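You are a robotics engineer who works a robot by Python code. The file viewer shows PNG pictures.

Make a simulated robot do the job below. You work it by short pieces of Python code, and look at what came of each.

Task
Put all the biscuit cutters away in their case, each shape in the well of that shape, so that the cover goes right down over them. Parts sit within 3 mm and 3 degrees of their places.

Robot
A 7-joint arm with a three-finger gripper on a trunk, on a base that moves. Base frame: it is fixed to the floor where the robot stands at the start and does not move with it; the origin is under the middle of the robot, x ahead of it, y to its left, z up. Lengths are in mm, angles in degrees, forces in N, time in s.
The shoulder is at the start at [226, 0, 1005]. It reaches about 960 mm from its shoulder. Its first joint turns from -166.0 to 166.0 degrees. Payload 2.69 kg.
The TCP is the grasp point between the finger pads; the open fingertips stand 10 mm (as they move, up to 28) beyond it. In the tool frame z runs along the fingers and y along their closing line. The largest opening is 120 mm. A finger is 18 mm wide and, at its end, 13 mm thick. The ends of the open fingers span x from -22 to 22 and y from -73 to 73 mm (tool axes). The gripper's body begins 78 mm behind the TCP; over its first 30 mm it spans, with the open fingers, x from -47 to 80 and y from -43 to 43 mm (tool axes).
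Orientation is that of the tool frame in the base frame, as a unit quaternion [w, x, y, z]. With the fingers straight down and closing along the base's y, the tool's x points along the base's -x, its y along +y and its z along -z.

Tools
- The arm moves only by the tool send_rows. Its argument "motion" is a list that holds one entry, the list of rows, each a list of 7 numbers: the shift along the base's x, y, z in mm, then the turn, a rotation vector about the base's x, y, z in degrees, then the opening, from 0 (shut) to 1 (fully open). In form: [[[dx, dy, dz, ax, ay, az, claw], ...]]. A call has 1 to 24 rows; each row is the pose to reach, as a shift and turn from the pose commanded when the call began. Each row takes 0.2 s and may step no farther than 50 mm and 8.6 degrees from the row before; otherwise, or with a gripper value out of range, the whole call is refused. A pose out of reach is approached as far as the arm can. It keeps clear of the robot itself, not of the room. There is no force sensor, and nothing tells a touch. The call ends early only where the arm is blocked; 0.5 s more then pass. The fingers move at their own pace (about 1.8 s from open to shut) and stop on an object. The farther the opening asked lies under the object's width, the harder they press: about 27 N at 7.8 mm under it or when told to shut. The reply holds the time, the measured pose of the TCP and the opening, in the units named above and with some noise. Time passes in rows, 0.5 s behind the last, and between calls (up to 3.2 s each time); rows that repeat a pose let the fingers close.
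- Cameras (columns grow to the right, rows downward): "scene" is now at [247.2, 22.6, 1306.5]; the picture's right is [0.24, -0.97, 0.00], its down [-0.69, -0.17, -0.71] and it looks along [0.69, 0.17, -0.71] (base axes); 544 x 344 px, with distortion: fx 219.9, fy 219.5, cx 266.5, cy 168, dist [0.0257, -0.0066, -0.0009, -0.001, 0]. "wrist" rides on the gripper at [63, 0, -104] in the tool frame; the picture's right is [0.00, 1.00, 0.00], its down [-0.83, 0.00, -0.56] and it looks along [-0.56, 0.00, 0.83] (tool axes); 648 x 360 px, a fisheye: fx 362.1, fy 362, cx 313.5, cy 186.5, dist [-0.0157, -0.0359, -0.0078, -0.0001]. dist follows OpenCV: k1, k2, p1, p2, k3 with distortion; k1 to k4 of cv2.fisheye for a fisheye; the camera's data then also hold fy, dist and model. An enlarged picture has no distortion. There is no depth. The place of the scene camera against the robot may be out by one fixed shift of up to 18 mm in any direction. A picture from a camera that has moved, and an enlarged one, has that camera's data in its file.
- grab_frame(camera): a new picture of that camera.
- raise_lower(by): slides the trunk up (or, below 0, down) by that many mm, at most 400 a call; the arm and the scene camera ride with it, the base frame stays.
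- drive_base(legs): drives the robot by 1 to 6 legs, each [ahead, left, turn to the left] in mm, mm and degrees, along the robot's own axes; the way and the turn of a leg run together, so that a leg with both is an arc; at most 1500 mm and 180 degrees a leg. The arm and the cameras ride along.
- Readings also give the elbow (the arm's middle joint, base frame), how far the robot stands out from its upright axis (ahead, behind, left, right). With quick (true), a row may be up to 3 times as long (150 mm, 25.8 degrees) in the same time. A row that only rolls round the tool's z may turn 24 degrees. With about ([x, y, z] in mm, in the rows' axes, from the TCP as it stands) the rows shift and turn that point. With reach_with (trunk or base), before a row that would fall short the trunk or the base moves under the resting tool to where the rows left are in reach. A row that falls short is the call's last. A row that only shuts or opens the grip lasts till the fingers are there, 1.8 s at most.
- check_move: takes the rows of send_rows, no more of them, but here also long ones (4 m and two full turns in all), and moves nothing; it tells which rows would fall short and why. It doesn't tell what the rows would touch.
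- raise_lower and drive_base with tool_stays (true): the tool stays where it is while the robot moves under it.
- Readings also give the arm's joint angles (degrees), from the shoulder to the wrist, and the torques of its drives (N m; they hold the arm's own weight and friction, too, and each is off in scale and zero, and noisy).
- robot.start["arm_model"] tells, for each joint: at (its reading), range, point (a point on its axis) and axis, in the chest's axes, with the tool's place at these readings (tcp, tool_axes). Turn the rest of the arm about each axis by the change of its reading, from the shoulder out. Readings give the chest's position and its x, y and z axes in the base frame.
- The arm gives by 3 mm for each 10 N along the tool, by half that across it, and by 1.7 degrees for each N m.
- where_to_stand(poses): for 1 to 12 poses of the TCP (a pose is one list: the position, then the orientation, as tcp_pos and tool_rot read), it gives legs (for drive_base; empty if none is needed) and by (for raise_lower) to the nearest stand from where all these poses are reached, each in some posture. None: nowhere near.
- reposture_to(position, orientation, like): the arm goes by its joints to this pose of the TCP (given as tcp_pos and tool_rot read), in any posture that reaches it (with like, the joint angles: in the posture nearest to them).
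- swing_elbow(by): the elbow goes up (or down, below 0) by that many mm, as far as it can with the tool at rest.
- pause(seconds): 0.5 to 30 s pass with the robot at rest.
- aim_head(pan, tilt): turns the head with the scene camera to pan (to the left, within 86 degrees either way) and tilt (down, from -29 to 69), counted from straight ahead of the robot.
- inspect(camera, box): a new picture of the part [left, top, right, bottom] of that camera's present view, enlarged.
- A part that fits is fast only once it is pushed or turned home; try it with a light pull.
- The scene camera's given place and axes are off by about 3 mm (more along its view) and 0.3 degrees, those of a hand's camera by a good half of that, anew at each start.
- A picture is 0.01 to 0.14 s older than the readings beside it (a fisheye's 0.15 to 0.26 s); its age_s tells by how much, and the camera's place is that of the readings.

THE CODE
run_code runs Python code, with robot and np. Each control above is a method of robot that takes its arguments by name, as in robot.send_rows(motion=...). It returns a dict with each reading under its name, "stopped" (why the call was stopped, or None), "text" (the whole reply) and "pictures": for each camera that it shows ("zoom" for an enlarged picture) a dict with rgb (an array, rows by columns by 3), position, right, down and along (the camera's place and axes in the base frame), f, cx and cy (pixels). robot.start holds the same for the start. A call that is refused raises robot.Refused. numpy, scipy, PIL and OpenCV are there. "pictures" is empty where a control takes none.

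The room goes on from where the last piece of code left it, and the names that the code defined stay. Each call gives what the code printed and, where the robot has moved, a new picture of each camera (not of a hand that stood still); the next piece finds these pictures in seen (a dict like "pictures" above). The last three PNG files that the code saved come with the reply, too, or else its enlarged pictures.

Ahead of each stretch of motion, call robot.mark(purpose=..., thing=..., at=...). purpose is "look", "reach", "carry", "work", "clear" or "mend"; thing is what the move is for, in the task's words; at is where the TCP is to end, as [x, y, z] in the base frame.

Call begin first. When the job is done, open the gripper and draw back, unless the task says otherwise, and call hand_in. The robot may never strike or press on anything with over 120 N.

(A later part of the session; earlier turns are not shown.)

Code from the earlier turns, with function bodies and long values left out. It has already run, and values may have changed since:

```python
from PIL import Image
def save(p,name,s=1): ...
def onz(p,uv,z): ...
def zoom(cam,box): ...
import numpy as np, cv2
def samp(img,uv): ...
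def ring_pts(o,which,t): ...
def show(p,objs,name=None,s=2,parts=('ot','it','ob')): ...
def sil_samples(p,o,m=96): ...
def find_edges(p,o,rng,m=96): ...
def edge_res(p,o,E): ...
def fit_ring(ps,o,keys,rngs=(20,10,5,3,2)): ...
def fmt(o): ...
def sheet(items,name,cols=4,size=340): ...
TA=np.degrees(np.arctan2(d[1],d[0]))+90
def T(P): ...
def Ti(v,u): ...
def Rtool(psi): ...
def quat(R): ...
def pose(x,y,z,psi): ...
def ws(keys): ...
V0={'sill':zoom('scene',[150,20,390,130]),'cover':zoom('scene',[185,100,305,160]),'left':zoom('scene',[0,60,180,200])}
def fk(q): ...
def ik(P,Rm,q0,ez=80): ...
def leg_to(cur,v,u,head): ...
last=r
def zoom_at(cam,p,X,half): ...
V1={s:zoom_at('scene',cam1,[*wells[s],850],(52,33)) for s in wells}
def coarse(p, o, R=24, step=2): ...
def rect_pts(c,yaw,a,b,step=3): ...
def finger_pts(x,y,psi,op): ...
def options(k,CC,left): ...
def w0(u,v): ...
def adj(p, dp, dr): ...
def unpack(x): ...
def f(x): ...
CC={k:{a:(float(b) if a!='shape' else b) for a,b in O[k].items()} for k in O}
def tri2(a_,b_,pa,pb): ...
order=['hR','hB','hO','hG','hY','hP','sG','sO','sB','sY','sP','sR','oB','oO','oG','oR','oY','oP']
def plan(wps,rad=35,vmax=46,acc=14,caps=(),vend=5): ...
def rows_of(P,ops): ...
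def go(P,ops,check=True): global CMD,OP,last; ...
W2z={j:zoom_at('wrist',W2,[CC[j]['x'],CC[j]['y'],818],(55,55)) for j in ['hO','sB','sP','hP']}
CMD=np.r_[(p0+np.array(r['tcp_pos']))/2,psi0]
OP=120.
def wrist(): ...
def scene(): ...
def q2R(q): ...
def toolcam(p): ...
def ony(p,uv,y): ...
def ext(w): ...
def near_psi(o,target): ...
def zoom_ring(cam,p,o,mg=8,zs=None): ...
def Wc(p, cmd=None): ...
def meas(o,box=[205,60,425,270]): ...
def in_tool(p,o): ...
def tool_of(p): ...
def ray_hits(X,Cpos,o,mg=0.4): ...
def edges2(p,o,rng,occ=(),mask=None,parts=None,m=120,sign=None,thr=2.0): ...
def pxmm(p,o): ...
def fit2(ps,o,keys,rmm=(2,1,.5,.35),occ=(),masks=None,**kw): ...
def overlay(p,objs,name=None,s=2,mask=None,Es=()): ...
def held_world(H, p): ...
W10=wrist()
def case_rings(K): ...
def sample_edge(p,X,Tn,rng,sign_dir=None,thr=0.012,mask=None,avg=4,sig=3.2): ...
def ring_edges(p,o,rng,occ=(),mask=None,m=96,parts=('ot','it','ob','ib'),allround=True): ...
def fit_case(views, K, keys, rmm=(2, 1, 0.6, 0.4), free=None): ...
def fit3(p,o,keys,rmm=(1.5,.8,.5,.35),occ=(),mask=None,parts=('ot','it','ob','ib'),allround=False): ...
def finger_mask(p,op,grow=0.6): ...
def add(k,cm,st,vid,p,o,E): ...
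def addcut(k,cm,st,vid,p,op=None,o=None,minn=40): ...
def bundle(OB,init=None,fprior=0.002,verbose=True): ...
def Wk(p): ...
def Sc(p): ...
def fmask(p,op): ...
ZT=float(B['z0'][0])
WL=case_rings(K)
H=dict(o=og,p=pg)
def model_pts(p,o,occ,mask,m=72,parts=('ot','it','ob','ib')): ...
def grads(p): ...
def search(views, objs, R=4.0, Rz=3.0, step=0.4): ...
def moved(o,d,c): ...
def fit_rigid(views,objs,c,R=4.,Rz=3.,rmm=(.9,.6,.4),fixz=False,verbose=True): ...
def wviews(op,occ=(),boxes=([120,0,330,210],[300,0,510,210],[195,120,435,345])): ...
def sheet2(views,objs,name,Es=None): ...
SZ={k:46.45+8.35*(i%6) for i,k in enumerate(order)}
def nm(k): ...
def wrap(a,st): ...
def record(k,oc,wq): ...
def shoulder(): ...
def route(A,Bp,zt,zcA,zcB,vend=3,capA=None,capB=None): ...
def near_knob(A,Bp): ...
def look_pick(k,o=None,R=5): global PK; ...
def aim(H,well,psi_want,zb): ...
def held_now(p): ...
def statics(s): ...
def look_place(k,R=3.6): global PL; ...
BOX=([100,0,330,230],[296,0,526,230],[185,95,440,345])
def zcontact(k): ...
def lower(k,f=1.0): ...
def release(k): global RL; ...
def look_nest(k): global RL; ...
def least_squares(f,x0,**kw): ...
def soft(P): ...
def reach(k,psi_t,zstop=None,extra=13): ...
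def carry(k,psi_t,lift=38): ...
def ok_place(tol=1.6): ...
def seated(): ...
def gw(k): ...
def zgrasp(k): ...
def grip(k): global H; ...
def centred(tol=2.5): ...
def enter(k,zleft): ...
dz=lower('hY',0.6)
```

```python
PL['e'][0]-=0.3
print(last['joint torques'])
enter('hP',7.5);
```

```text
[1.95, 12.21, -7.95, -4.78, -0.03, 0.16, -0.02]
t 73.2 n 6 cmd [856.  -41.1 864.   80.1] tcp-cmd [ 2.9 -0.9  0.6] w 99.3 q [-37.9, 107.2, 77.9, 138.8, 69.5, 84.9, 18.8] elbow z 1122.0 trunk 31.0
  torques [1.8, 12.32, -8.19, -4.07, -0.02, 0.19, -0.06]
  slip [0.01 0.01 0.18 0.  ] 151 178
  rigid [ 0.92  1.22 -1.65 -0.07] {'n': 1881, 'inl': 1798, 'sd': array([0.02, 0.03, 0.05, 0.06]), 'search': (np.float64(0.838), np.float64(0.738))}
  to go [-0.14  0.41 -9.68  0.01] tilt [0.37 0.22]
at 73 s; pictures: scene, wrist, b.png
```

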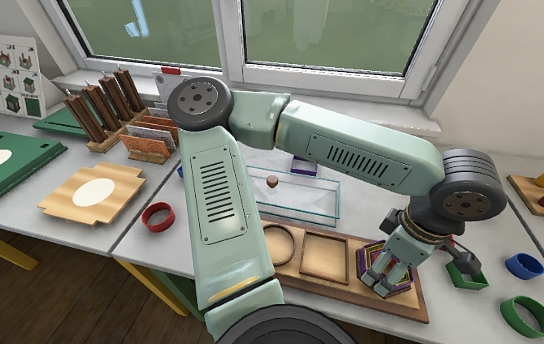

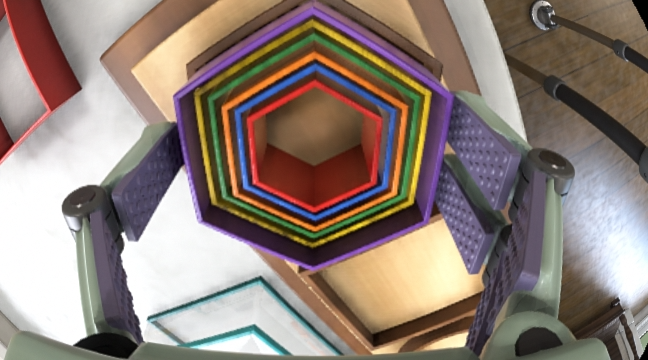

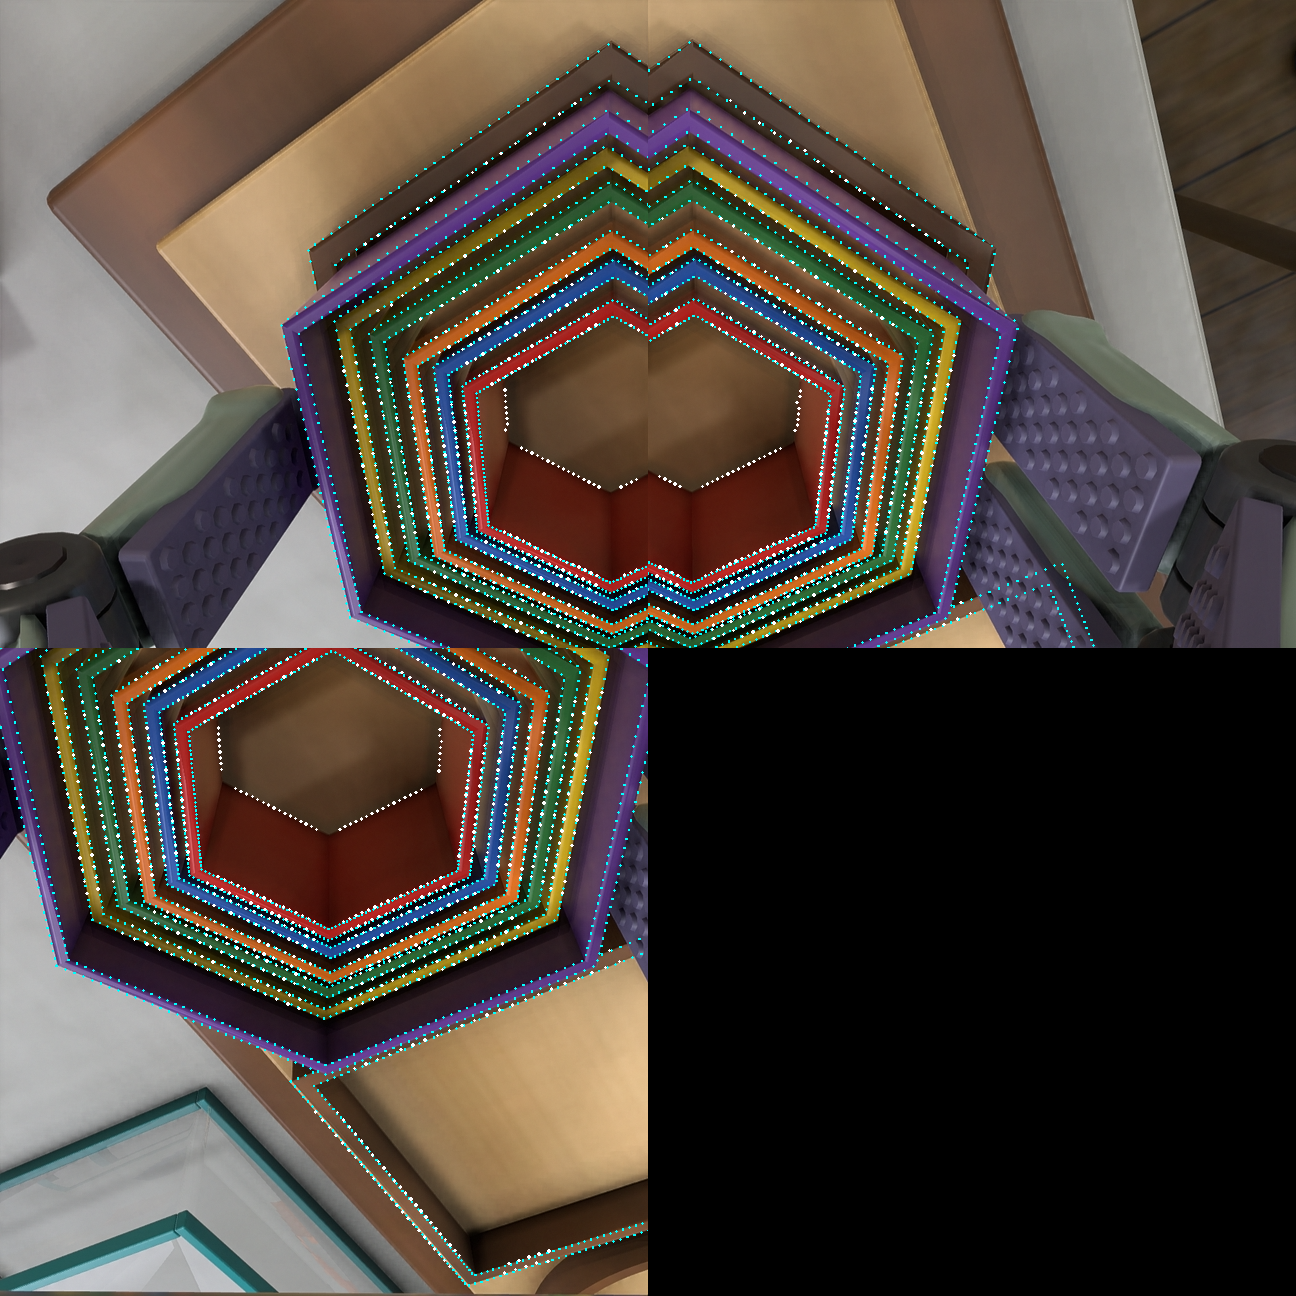

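```python
dz=lower('hP',0.6);assert dz<3
release('hP');assert seated()
for k in order[6:]: print(k,T([CC[k]['x'],CC[k]['y']])[0].round(0),round(np.hypot(*(T([CC[k]['x'],CC[k]['y']])[0]-[562,-360]))))
print('shoulder',T(shoulder()),{s:T([o['x'],o['y']])[0].round(0) for s,o in WL.items()})
```

```text
t 73.9 n 2 cmd [856.  -40.9 856.4  80.1] tcp-cmd [-1.  -0.4 -0.3] w 99.3 q [-37.9, 106.9, 79.0, 139.5, 70.7, 84.3, 18.4] elbow z 1114.1 trunk 31.0
t 74.5 n 1 cmd [856.  -40.9 856.4  80.1] tcp-cmd [-0.7  1.4 -1.1] w 105.5 q [-37.8, 106.9, 79.1, 139.6, 70.9, 84.2, 18.4] elbow z 1114.1 trunk 31.0
  rigid [ 1.61  0.03  0.03 -0.06] {'n': 1858, 'inl': 1799, 'sd': array([0.02, 0.02, 0.04, 0.06]), 'search': (np.float64(0.855), np.float64(0.73))}
  rigid [-1.27 -1.43 -1.38 -0.01] {'n': 132, 'inl': 118, 'sd': array([0.03, 0.06, 0.09, 0.15]), 'search': (np.float64(0.86), np.float64(0.85))}
hP placed: off (-1.62,-1.00) dz -2.19 yaw -0.17
Traceback (most recent call last):
  File "code51", line 2, in <module>
    release('hP');assert seated()
                         ~~~~~~^^
AssertionError
at 75 s; pictures: scene, wrist, b.png
```

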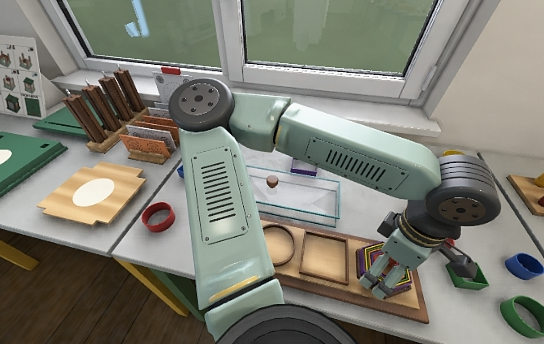

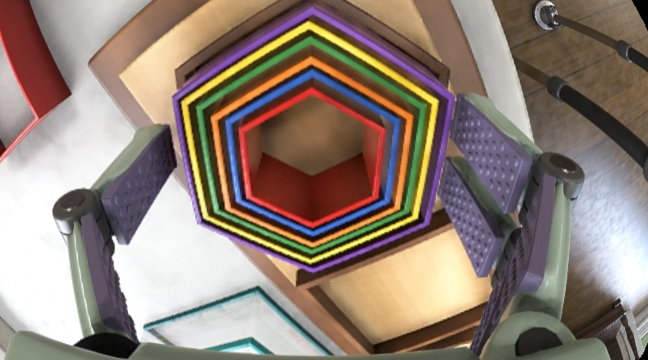

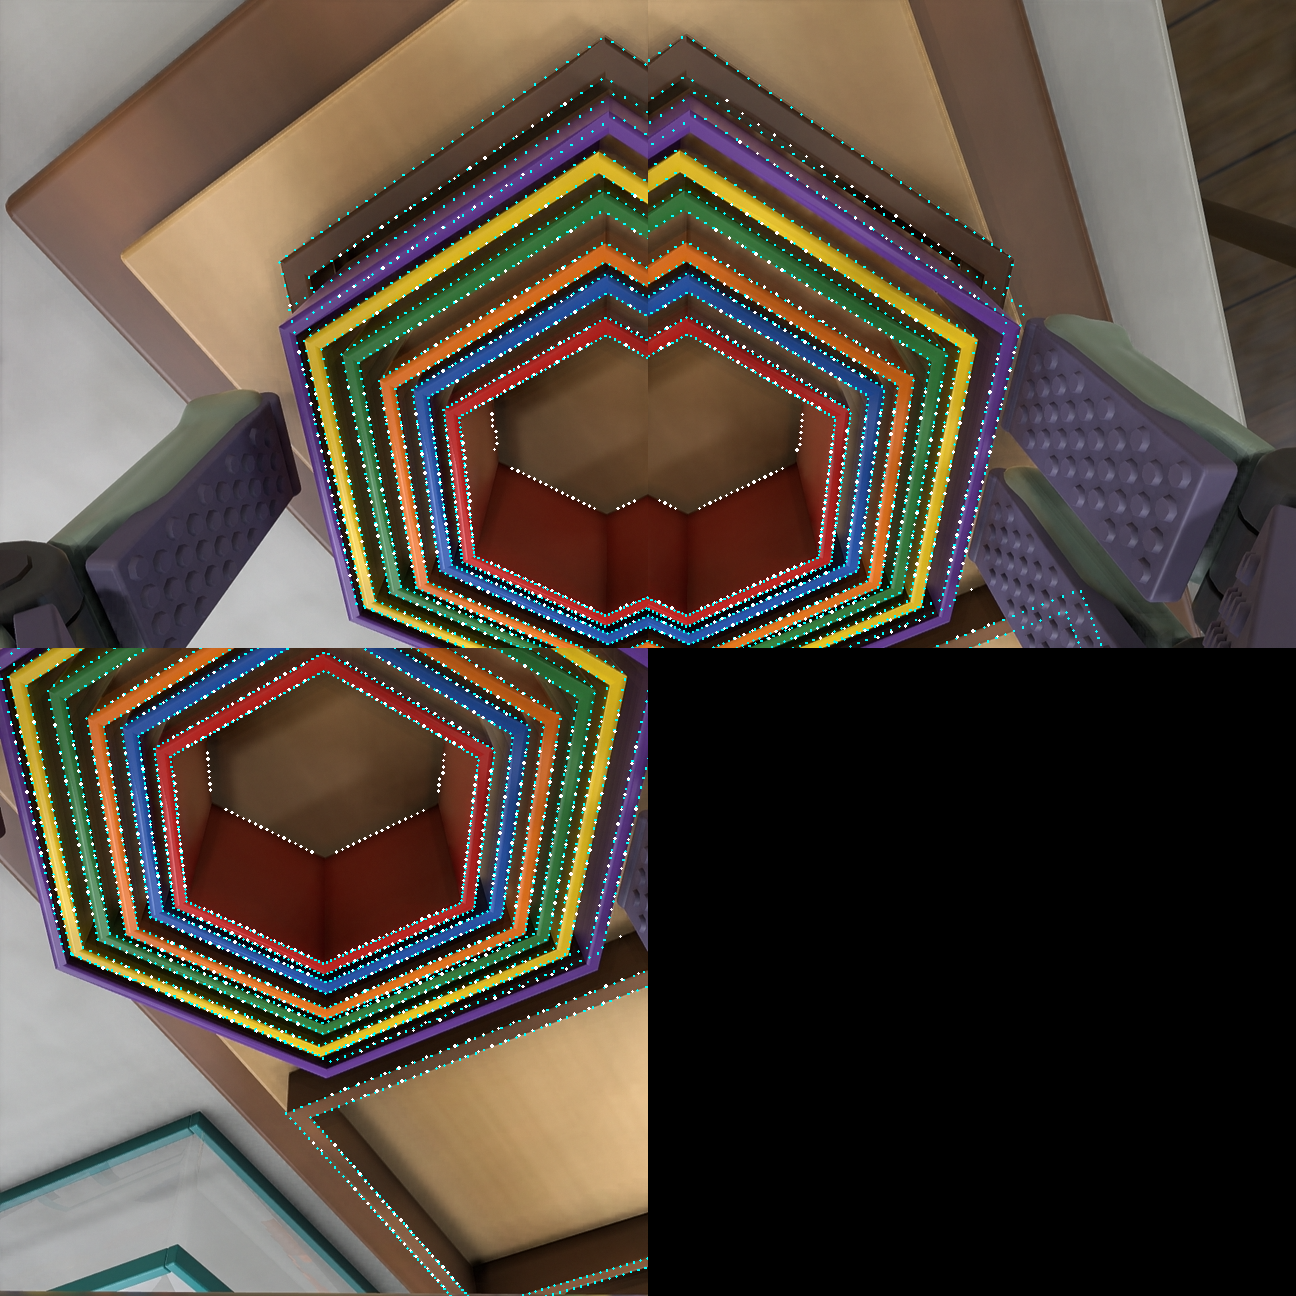

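```python
def look_nest(k):
    global RL
    s=k[0];W=Wk(wrist());hw,_=held_world(H,W);vs_=wviews(last['gripper_width'],[hw],BOX+([160,0,470,290],));objs=[o for o in statics(s) if o.get('k')!=k]
    dd,cur=fit_rigid(vs_,objs,[WL[s]['x'],WL[s]['y']],R=3.6);wq=cur[0];Es=fit_rigid.Es;q1=fit_rigid.q
    v2=[(p,mk,[dict(o,mg=0) for o in cur if o.get('k') is None]) for p,mk,_ in vs_];h0=dict(hw,z0=wq['z0']+0.2,parts=('ot','it'))
    d2,c2=fit_rigid(v2,[h0],[hw['x'],hw['y']],R=0.8,Rz=0.6,rmm=(.7,.5,.35));Es=Es+fit_rigid.Es
    sheet2([(p,mk,[]) for p,mk,_ in vs_],cur+c2,'b.png',Es);record(k,c2[0],wq);RL=dict(dz=c2[0]['z0']-wq['z0'],off=np.hypot(c2[0]['x']-wq['x'],c2[0]['y']-wq['y']),q=q1);return RL
look_nest('hP')
for k in order[6:]: print(k,T([CC[k]['x'],CC[k]['y']])[0].round(0),round(np.hypot(*(T([CC[k]['x'],CC[k]['y']])[0]-[562,-360]))))
print('shoulder',T(shoulder()),{s:T([o['x'],o['y']])[0].round(0) for s,o in WL.items()})
```

```text
rigid [ 1.62  0.04  0.03 -0.07] {'n': 2885, 'inl': 2758, 'sd': array([0.01, 0.02, 0.03, 0.05]), 'search': (np.float64(0.86), np.float64(0.742))}
Traceback (most recent call last):
  File "code52", line 8, in <module>
    look_nest('hP')
    ~~~~~~~~~^^^^^^
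  File "code52", line 6, in look_nest
    d2,c2=fit_rigid(v2,[h0],[hw['x'],hw['y']],R=0.8,Rz=0.6,rmm=(.7,.5,.35));Es=Es+fit_rigid.Es
          ~~~~~~~~~^^^^^^^^^^^^^^^^^^^^^^^^^^^^^^^^^^^^^^^^^^^^^^^^^^^^^^^^
  File "code40", line 40, in fit_rigid
    s_=search(views,objs,R,0 if fixz else Rz);d[:3]=s_[0]
  File "code40", line 33, in search
    return D[i],round(S[i]/n_,3),round(S[far].max()/n_,3),n_
                                       ~~~~~~~~~~^^
ValueError: zero-size array to reduction operation maximum which has no identity
at 75 s; pictures: 339_zoom.png, 340_zoom.png, 341_zoom.png
```

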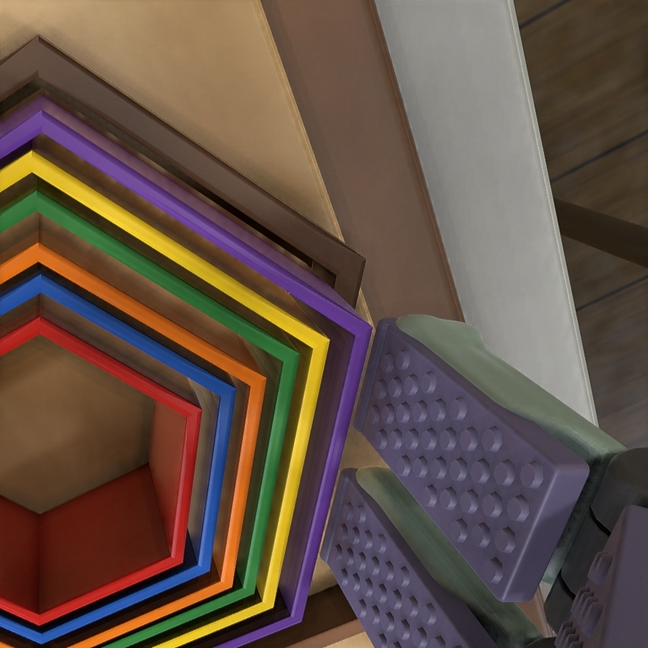

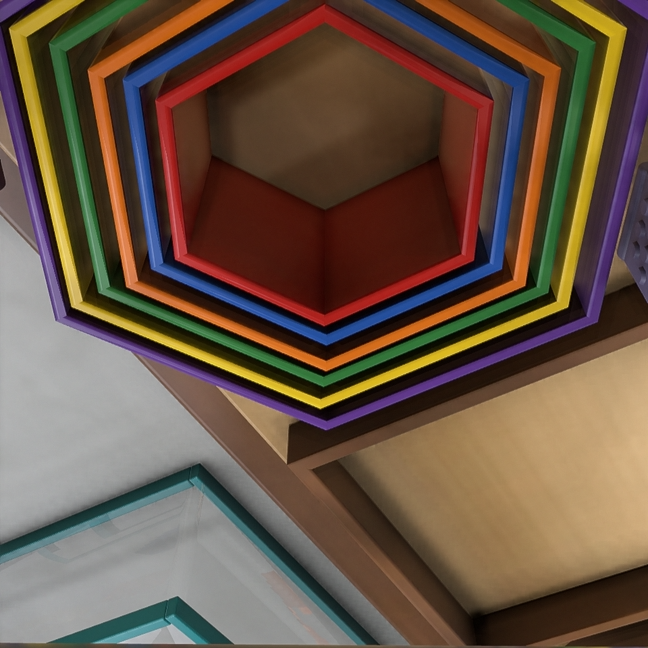

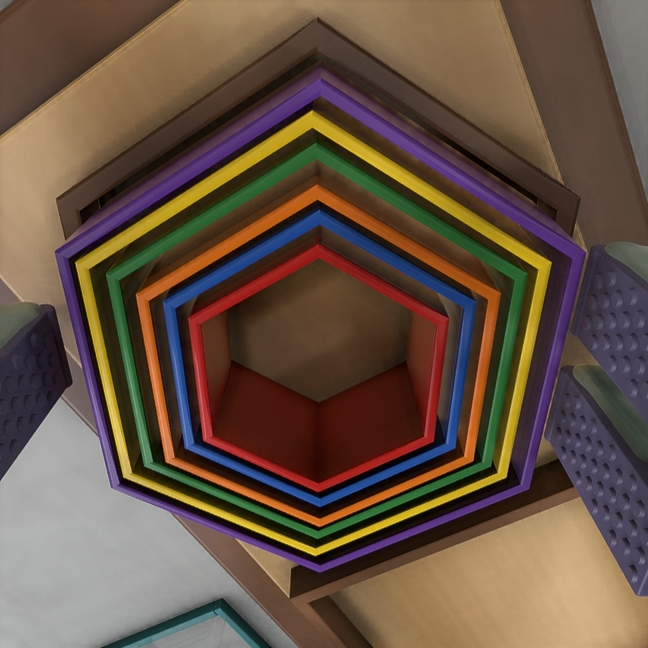

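```python
_src_search=search
def search(views,objs,R=4.,Rz=3.,step=.4):
    return _src_search(views,objs,max(R,1.2),Rz,step)
look_nest('hP')
for k in order[6:]: print(k,T([CC[k]['x'],CC[k]['y']])[0].round(0),round(np.hypot(*(T([CC[k]['x'],CC[k]['y']])[0]-[562,-360]))))
print('shoulder',T(shoulder()),{s:T([o['x'],o['y']])[0].round(0) for s,o in WL.items()})
```

```text
rigid [ 1.62  0.04  0.03 -0.08] {'n': 2885, 'inl': 2756, 'sd': array([0.01, 0.02, 0.03, 0.05]), 'search': (np.float64(0.861), np.float64(0.742))}
  rigid [ 0.03 -0.02  0.05 -0.  ] {'n': 378, 'inl': 378, 'sd': array([0.03, 0.04, 0.05, 0.1 ]), 'search': (np.float64(0.875), np.float64(0.709))}
hP placed: off (-0.33,0.41) dz 0.25 yaw -0.15
sG [ 822. -519.] 305
sO [1218. -181.] 680
sB [973. 193.] 689
sY [1169. -489.] 621
sP [1078. -148.] 558
sR [ 927. -469.] 381
oB [ 871. -646.] 421
oO [1064. -487.] 517
oG [ 764. -600.] 314
oR [796. 198.] 606
oY [1204. -620.] 693
oP [1046. -611.] 545
shoulder [[ 539.27427339 -163.7856079 ]] {'o': array([ 786., -109.]), 's': array([ 786., -224.]), 'h': array([ 785., -342.])}
at 75 s; pictures: b.png
```

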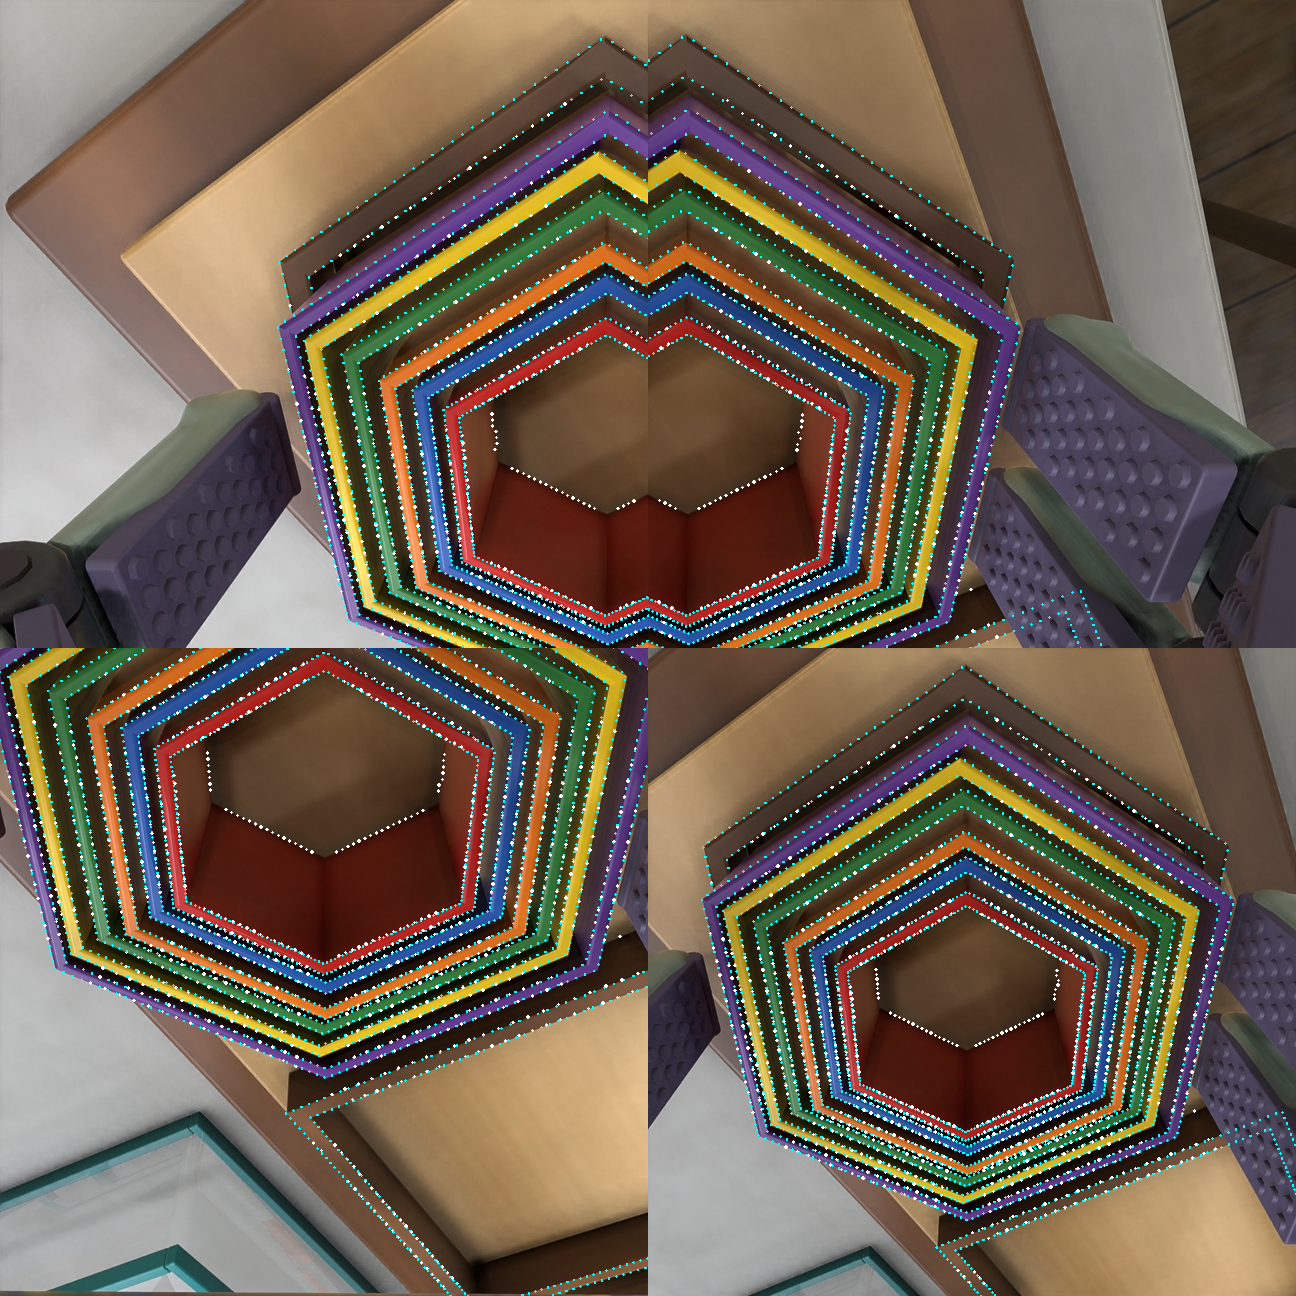

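```python
zt_=zoom('wrist',[470,0,648,200]);save(zt_,'a.png',1.5)
print('feet W10',T(onz(Wk(W10),[(541,17),(486,42)],0)).round(0),'W2',T(onz(Wk(W2z['case']),[(515,15)],0)).round(0))
print('leg upper',[np.r_[T(onz(Wk(W10),[uv],z))[0],z].round(0) for uv in [(548,85),(640,160)] for z in (100,300,500)])
print('other',T(onz(Wk(W10),[(615,305),(580,340),(640,350)],0)).round(0))
save(zoom('wrist',[500,200,648,360]),'b.png',1.2)
```

```text
feet W10 [[160. -20.]
 [388. -15.]] W2 [[ 440. -322.]]
leg upper [array([264., 149., 100.]), array([374.,  26., 300.]), array([485., -97., 500.]), array([-222.,  691.,  100.]), array([ -2., 445., 300.]), array([219., 199., 500.])]
other [[ -345.  2225.]
 [  -11.  2473.]
 [-1862.  5485.]]
at 75 s; pictures: a.png, b.png
```

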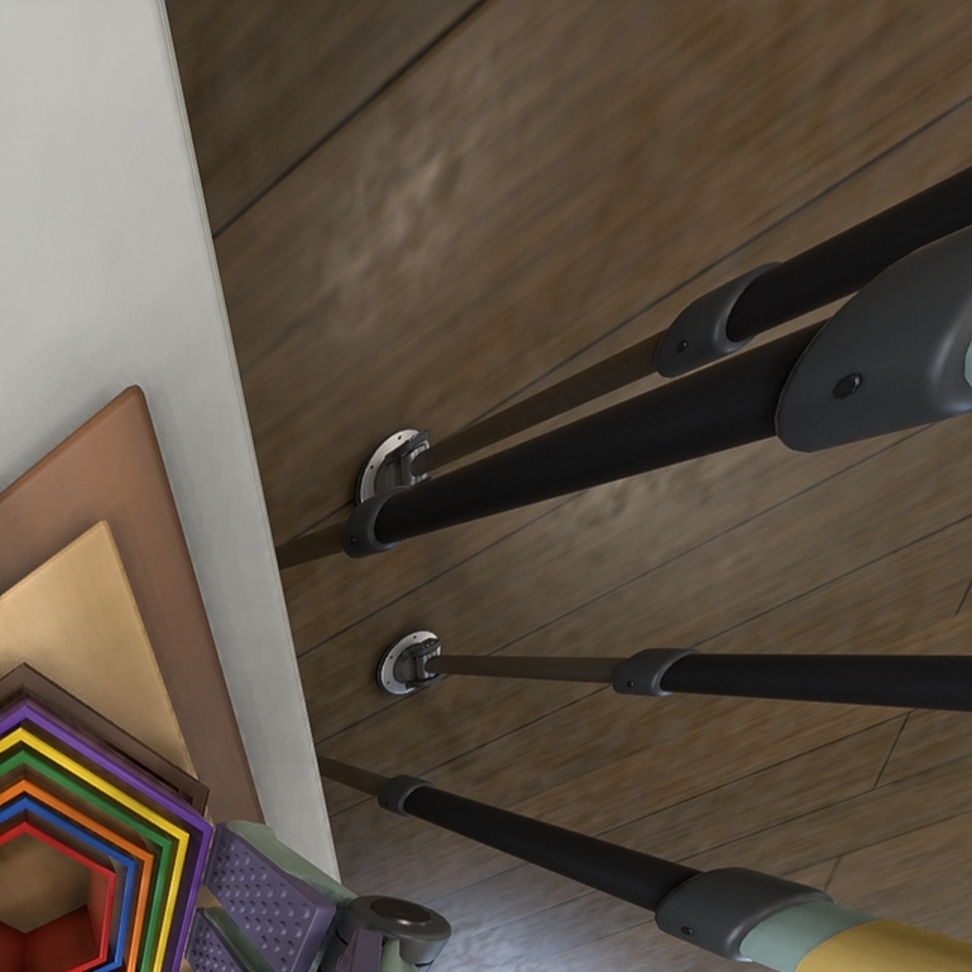

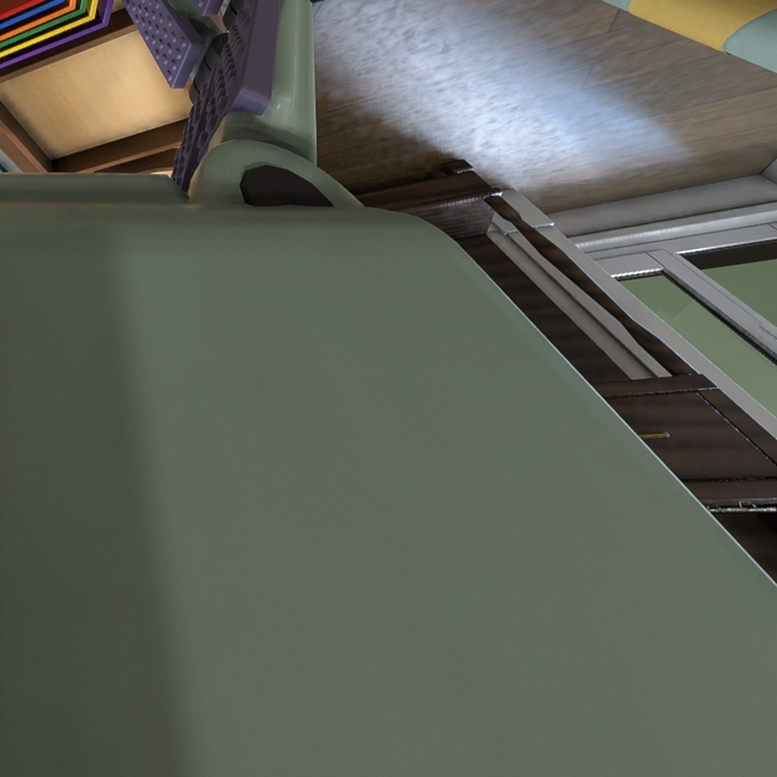

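```python
k='sG';o=CC[k];psi=near_psi(o,TA+6);hd=np.radians(20.57);leg=np.array([23.,-196.]);Dw=np.array([[np.cos(hd),-np.sin(hd)],[np.sin(hd),np.cos(hd)]])@leg
robot.mark(purpose='reach',thing=nm(k),at=[o['x'],o['y'],843.])
E_=[o['x']-Dw[0],o['y']-Dw[1],922,psi]
P=plan([CMD,[CMD[0],CMD[1],900,CMD[3]],E_],rad=[(16,80)],caps=[(24,20)]);i0=np.argmax(P[:,2]>CMD[2]+28)
go(P,np.where(np.arange(len(P))>i0,76,OP))
def cam_tcp():
    W=wrist();tp,Rt=tool_of(W);return tp,np.degrees(np.arctan2(-Rt[0,1],Rt[1,1]))
r0=last;tp0,ps0=cam_tcp();s0=scene()
r=robot.drive_base(legs=[[float(leg[0]),float(leg[1]),0.]]);print(r['stopped'],r['tcp_pos'],r['robot x, y, heading'],r['chest position'],r['chest axes'])
assert not r['stopped']
r=robot.raise_lower(by=-40);print(r['text']);last=r
s1=scene();print('scene cam moved',s1['position']-s0['position'],np.degrees(np.arctan2(s1['right'][1],s1['right'][0])-np.arctan2(s0['right'][1],s0['right'][0])),cam_tcp(),tp0,ps0,CMD)
```

```text
t 76.8 n 10 cmd [862.  -18.4 922.   26.8] tcp-cmd [-0.4  1.  -0.2] w 76.2 q [-40.3, 102.7, 66.1, 134.9, 63.9, 97.1, 74.8] elbow z 1095.9 trunk 31.0
None [951.4, -190.9, 921.5] [438.8, -216.1, 20.5] [558.5, -172.5, 1004.4] [[0.9356, 0.3529, -0.0001], [-0.3529, 0.9356, -0.0003], [0.0, 0.0003, 1.0]]
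time: 80.2
tcp_pos: [951.5, -192.4, 882.5]
tool_rot: [0.0, -0.234, 0.972, 0.0]
gripper_width: 76.2
joint angles: [-40.2, 102.5, 66.3, 135.1, 64.1, 97.0, 74.6]
joint torques: [2.29, 12.79, -7.59, -4.4, 0.06, 0.2, -0.15]
elbow: [849.1, 147.2, 1057.1]
trunk travel left (down, up): [-542.0, 72.0]
robot x, y, heading: [439.0, -216.5, 20.5]
stands out: [585.0, 306.0, 306.0, 306.0]
chest position: [558.6, -174.6, 966.1]
chest axes: [[0.9357, 0.3529, 0.0], [-0.3529, 0.9357, 0.0], [0.0, 0.0, 1.0]]
head pan, tilt: [13.9, 45.1]
scene cam moved [  89.3 -174.7  -38.1] 0.09059276818345736 (array([ 951.90502016, -193.64128431,  882.2379617 ]), np.float64(26.982263679655784)) [862.93537921 -17.63702361 923.03545808] 26.716572090388205 [861.96671021 -18.4151278  922.          26.79306233]
at 80 s; pictures: scene, wrist
```

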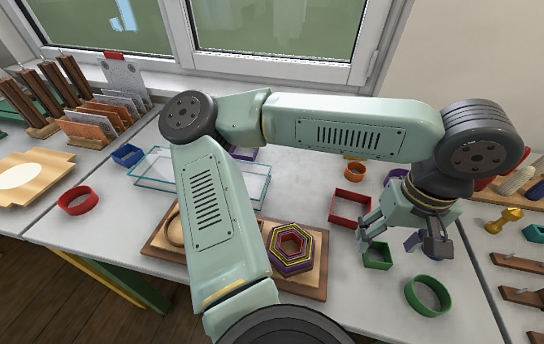

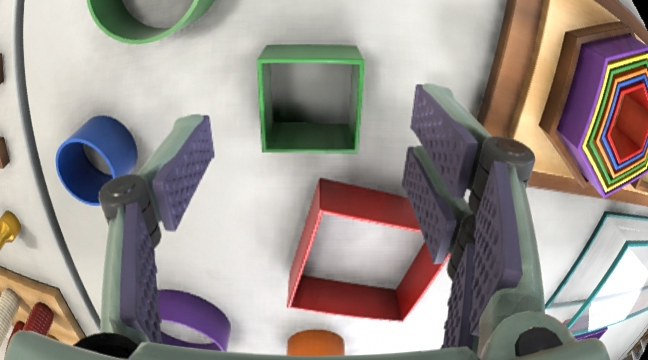

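```python
CMD=np.array([951.3,-193.0,882.,26.88])
cam3=scene();Z3={}
for j in ['oR','sB','oO','sR','oG']:
    p=Sc(zoom_at('scene',Sc(cam3),[CC[j]['x'],CC[j]['y'],816],(48,31)));Z3[j]=p
    d,cur=fit_rigid([(p,None,[])],[CC[j]],[CC[j]['x'],CC[j]['y']],R=6,fixz=True,verbose=False);print(j,d.round(2),fit_rigid.q['inl'],fit_rigid.q['n'])
W=Wk(wrist())
for j in ['sR','oB','oG']:
    p=Wk(zoom_ring('wrist',W,CC[j],14));d,cur=fit_rigid([(p,fmask(p,76),[])],[CC[j]],[CC[j]['x'],CC[j]['y']],R=5,Rz=3,verbose=False);print('wrist',j,d.round(2),fit_rigid.q['inl'],fit_rigid.q['n'])
look_pick('sG');
```

```text
oR [ 1.21 -0.06  0.   -0.5 ] 191 248
sB [ 1.05 -0.53  0.    0.13] 183 258
oO [  0.68  -0.73   0.   -14.98] 189 243
sR [ 0.66 -0.61  0.   -0.09] 142 208
oG [ 0.68 -0.66  0.   -3.9 ] 249 251
wrist sR [-0.8  -0.45 -0.31  0.1 ] 154 184
wrist oB [-1.37 -0.23  0.58  3.95] 144 169
wrist oG [-0.97  0.75  2.62  9.66] 134 169
  rigid [-0.28 -0.29 -1.11  0.02] {'n': 192, 'inl': 191, 'sd': array([0.08, 0.07, 0.22, 0.17]), 'search': (np.float64(0.741), np.float64(0.668))}
sG in tool [-0.15 -0.51 83.28] yaw -0.17 tips above foot 55.9
at 80 s; pictures: a.png
```

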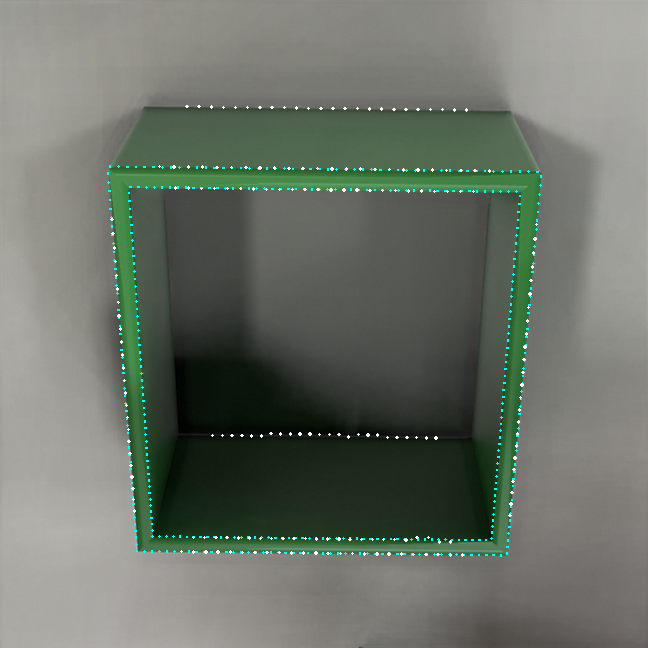

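```python
k='sG';CC[k]=dict(CC[k],x=PK['o']['x'],y=PK['o']['y'],yaw=PK['o']['yaw'])
dl=Rtool(CMD[3]).apply([PK['off'][0],PK['off'][1]-0.8,0]);Tg=np.array([CMD[0]+dl[0],CMD[1]+dl[1],zgrasp(k)+0.8,CMD[3]+PK['dy']])
P=plan([CMD,Tg+[0,0,3,0]],vmax=16,vend=5);P[-1,2]-=3;go(soft(P),OP);look_pick(k)
if centred():
    grip(k);carry(k,90)
```

```text
t 81.4 n 5 cmd [ 952.  -194.1  843.9   26.7] tcp-cmd [1.1 1.8 1. ] w 76.2 q [-40.2, 100.1, 72.0, 137.7, 69.7, 94.2, 73.8] elbow z 1041.2 trunk 72.0
  rigid [ 0.2   1.84 -0.96  0.07] {'n': 254, 'inl': 237, 'sd': array([0.07, 0.05, 0.17, 0.18]), 'search': (np.float64(0.746), np.float64(0.578))}
sG in tool [-0.28  0.28 45.12] yaw -0.05 tips above foot 17.7
t 83.3 n 2 cmd [ 952.  -194.1  843.9   26.7] tcp-cmd [1.1 1.8 1.1] w 46.2 q [-40.2, 100.2, 72.0, 137.7, 69.7, 94.2, 73.8] elbow z 1043.3 trunk 72.0
opening - expected -0.2
  rigid [ 0.27 -0.54  0.97 -0.03] {'n': 195, 'inl': 192, 'sd': array([0.1 , 0.07, 0.21, 0.2 ]), 'search': (np.float64(0.729), np.float64(0.659))}
sG in tool [-0.23 -0.33 44.27] yaw -0.08 tips above foot 16.9
t 87.2 n 18 cmd [813.9  69.  887.6 110.5] tcp-cmd [-0.3  0.7  0.1] w 46.2 q [-104.9, 100.5, 60.8, 140.9, 60.4, 99.1, 49.0] elbow z 1047.1 trunk 72.0
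  slip [ 0.07  0.04 -0.14  0.03] 196 196
  rigid [-0.13  0.51  0.52  0.  ] {'n': 366, 'inl': 363, 'sd': array([0.06, 0.06, 0.09, 0.04]), 'search': (np.float64(0.791), np.float64(0.648))}
  to go [-8.10e-01  2.80e-01 -2.06e+01 -2.00e-02] tilt [-0.04 -0.02]
at 87 s; pictures: scene, wrist, a.png, b.png
```

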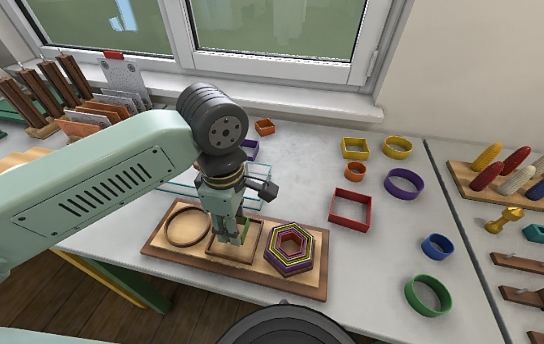

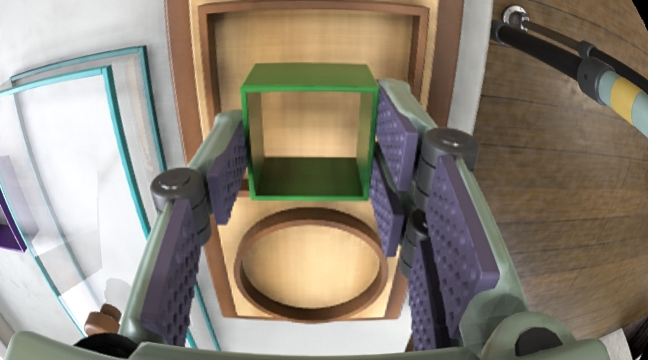

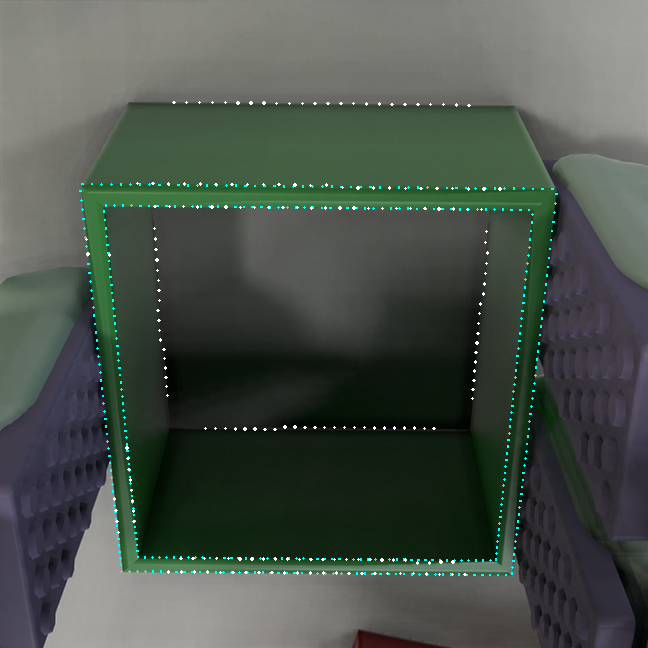

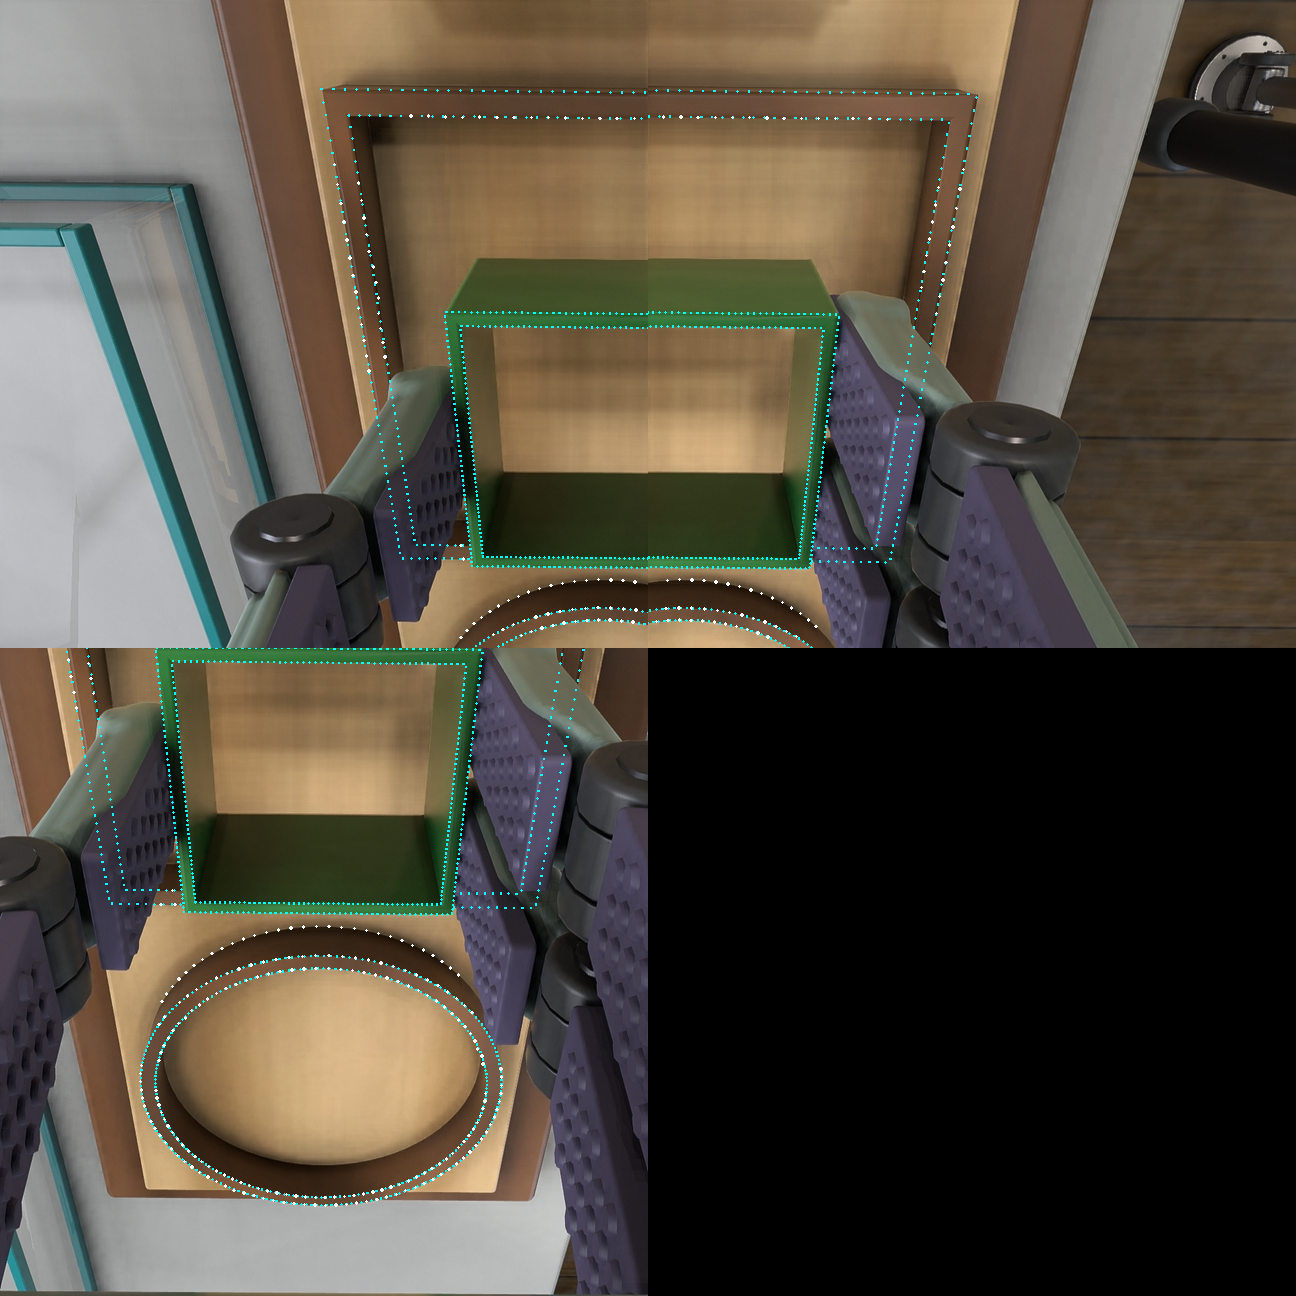

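```python
print('sill',[tri2(a_,b_,V0['sill'],V1['sill']) for a_,b_ in [((1079,413),(1152,472)),((1073,442),(1138,500)),((1032,384),(1105,431)),((1218,482),(1302,566))]])
def reach(k,psi_t,extra=15):
    o=CC[k];psi=near_psi(o,TA+psi_t);zg=zgrasp(k)+0.5
    Bp=np.array([o['x'],o['y'],zg+3,psi]);robot.mark(purpose='reach',thing=nm(k),at=[float(o['x']),float(o['y']),float(zg)])
    zt=918 if near_knob(CMD,Bp) else 905
    P=route(CMD,Bp,zt,CMD[2]+24,min(zt-4,zg+32),vend=5);P[-1,2]-=3;P=soft(P);i0=np.argmax(P[:,2]>CMD[2]+26)
    go(P,np.where(np.arange(len(P))>i0,min(120,gw(k)+extra),OP));return look_pick(k)
def place(k,f=0.8):
    assert ok_place();dz=lower(k,f);assert dz<3.2
    release(k);Image.open('b.png').save('c.png');assert seated()
def fetch(k,pa,pb,lift=38):
    reach(k,pa);assert centred();grip(k);carry(k,pb,lift)
place('sG');fetch('sO',39,90)
```

```text
sill [array([ 1.3064e+03, -5.8130e+02,  8.6590e+02,  1.1000e+00]), array([1303.4, -580.9,  841.4,    1.5]), array([1335.1, -545. ,  882. ,    1.6]), array([1324.2, -742. ,  785.6,    1.9])]
t 88.1 n 3 cmd [813.2  69.2 867.5 110.5] tcp-cmd [ 0.2 -0.5  0.9] w 46.2 q [-105.6, 99.7, 63.9, 142.7, 63.2, 97.2, 49.1] elbow z 1037.2 trunk 72.0
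t 88.7 n 1 cmd [813.2  69.2 867.5 110.5] tcp-cmd [ 0.2 -0.5  1. ] w 52.5 q [-105.6, 99.7, 63.9, 142.7, 63.2, 97.2, 49.1] elbow z 1037.2 trunk 72.0
  rigid [-0.21  0.88  0.5   0.01] {'n': 624, 'inl': 623, 'sd': array([0.04, 0.05, 0.06, 0.03]), 'search': (np.float64(0.776), np.float64(0.667))}
  rigid [-0.13  0.03 -0.55  0.1 ] {'n': 398, 'inl': 393, 'sd': array([0.04, 0.08, 0.14, 0.12]), 'search': (np.float64(0.781), np.float64(0.673))}
sG placed: off (-0.35,-0.77) dz -0.35 yaw 0.05
t 92.0 n 16 cmd [1202.8  262.4  843.    60.1] tcp-cmd [ 1.4  1.4 -0.5] w 70.0 q [-37.9, 98.8, 86.7, 44.5, 86.1, 98.9, 133.3] elbow z 1023.0 trunk 72.0
  rigid [-0.22  2.09 -1.64 -0.16] {'n': 280, 'inl': 275, 'sd': array([0.04, 0.06, 0.12, 0.12]), 'search': (np.float64(0.726), np.float64(0.581))}
sO in tool [-0.54  1.51 45.28] yaw -0.24 tips above foot 18.7
t 93.7 n 2 cmd [1202.8  262.4  843.    60.1] tcp-cmd [ 1.5  1.3 -0.4] w 54.6 q [-37.8, 98.8, 86.7, 44.4, 86.1, 98.9, 133.4] elbow z 1023.0 trunk 72.0
opening - expected -0.2
  rigid [ 1.53 -1.39  1.99  0.27] {'n': 204, 'inl': 201, 'sd': array([0.07, 0.07, 0.17, 0.15]), 'search': (np.float64(0.733), np.float64(0.639))}
sO in tool [-0.18 -0.45 43.35] yaw 0.06 tips above foot 16.8
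t 96.9 n 15 cmd [813.8  69.  904.2 110.4] tcp-cmd [0.6 1.2 1. ] w 54.6 q [-107.6, 106.4, 59.5, 139.2, 56.2, 96.0, 52.5] elbow z 1084.5 trunk 72.0
  slip [-0.03 -0.09  0.11 -0.06] 203 204
  rigid [ 1.08 -0.58 -0.39 -0.17] {'n': 552, 'inl': 511, 'sd': array([0.05, 0.06, 0.11, 0.04]), 'search': (np.float64(0.746), np.float64(0.619))}
  to go [ -0.28   0.15 -39.09   0.24] tilt [-0.27 -0.28]
at 97 s; pictures: scene, wrist, c.png, a.png, b.png
```

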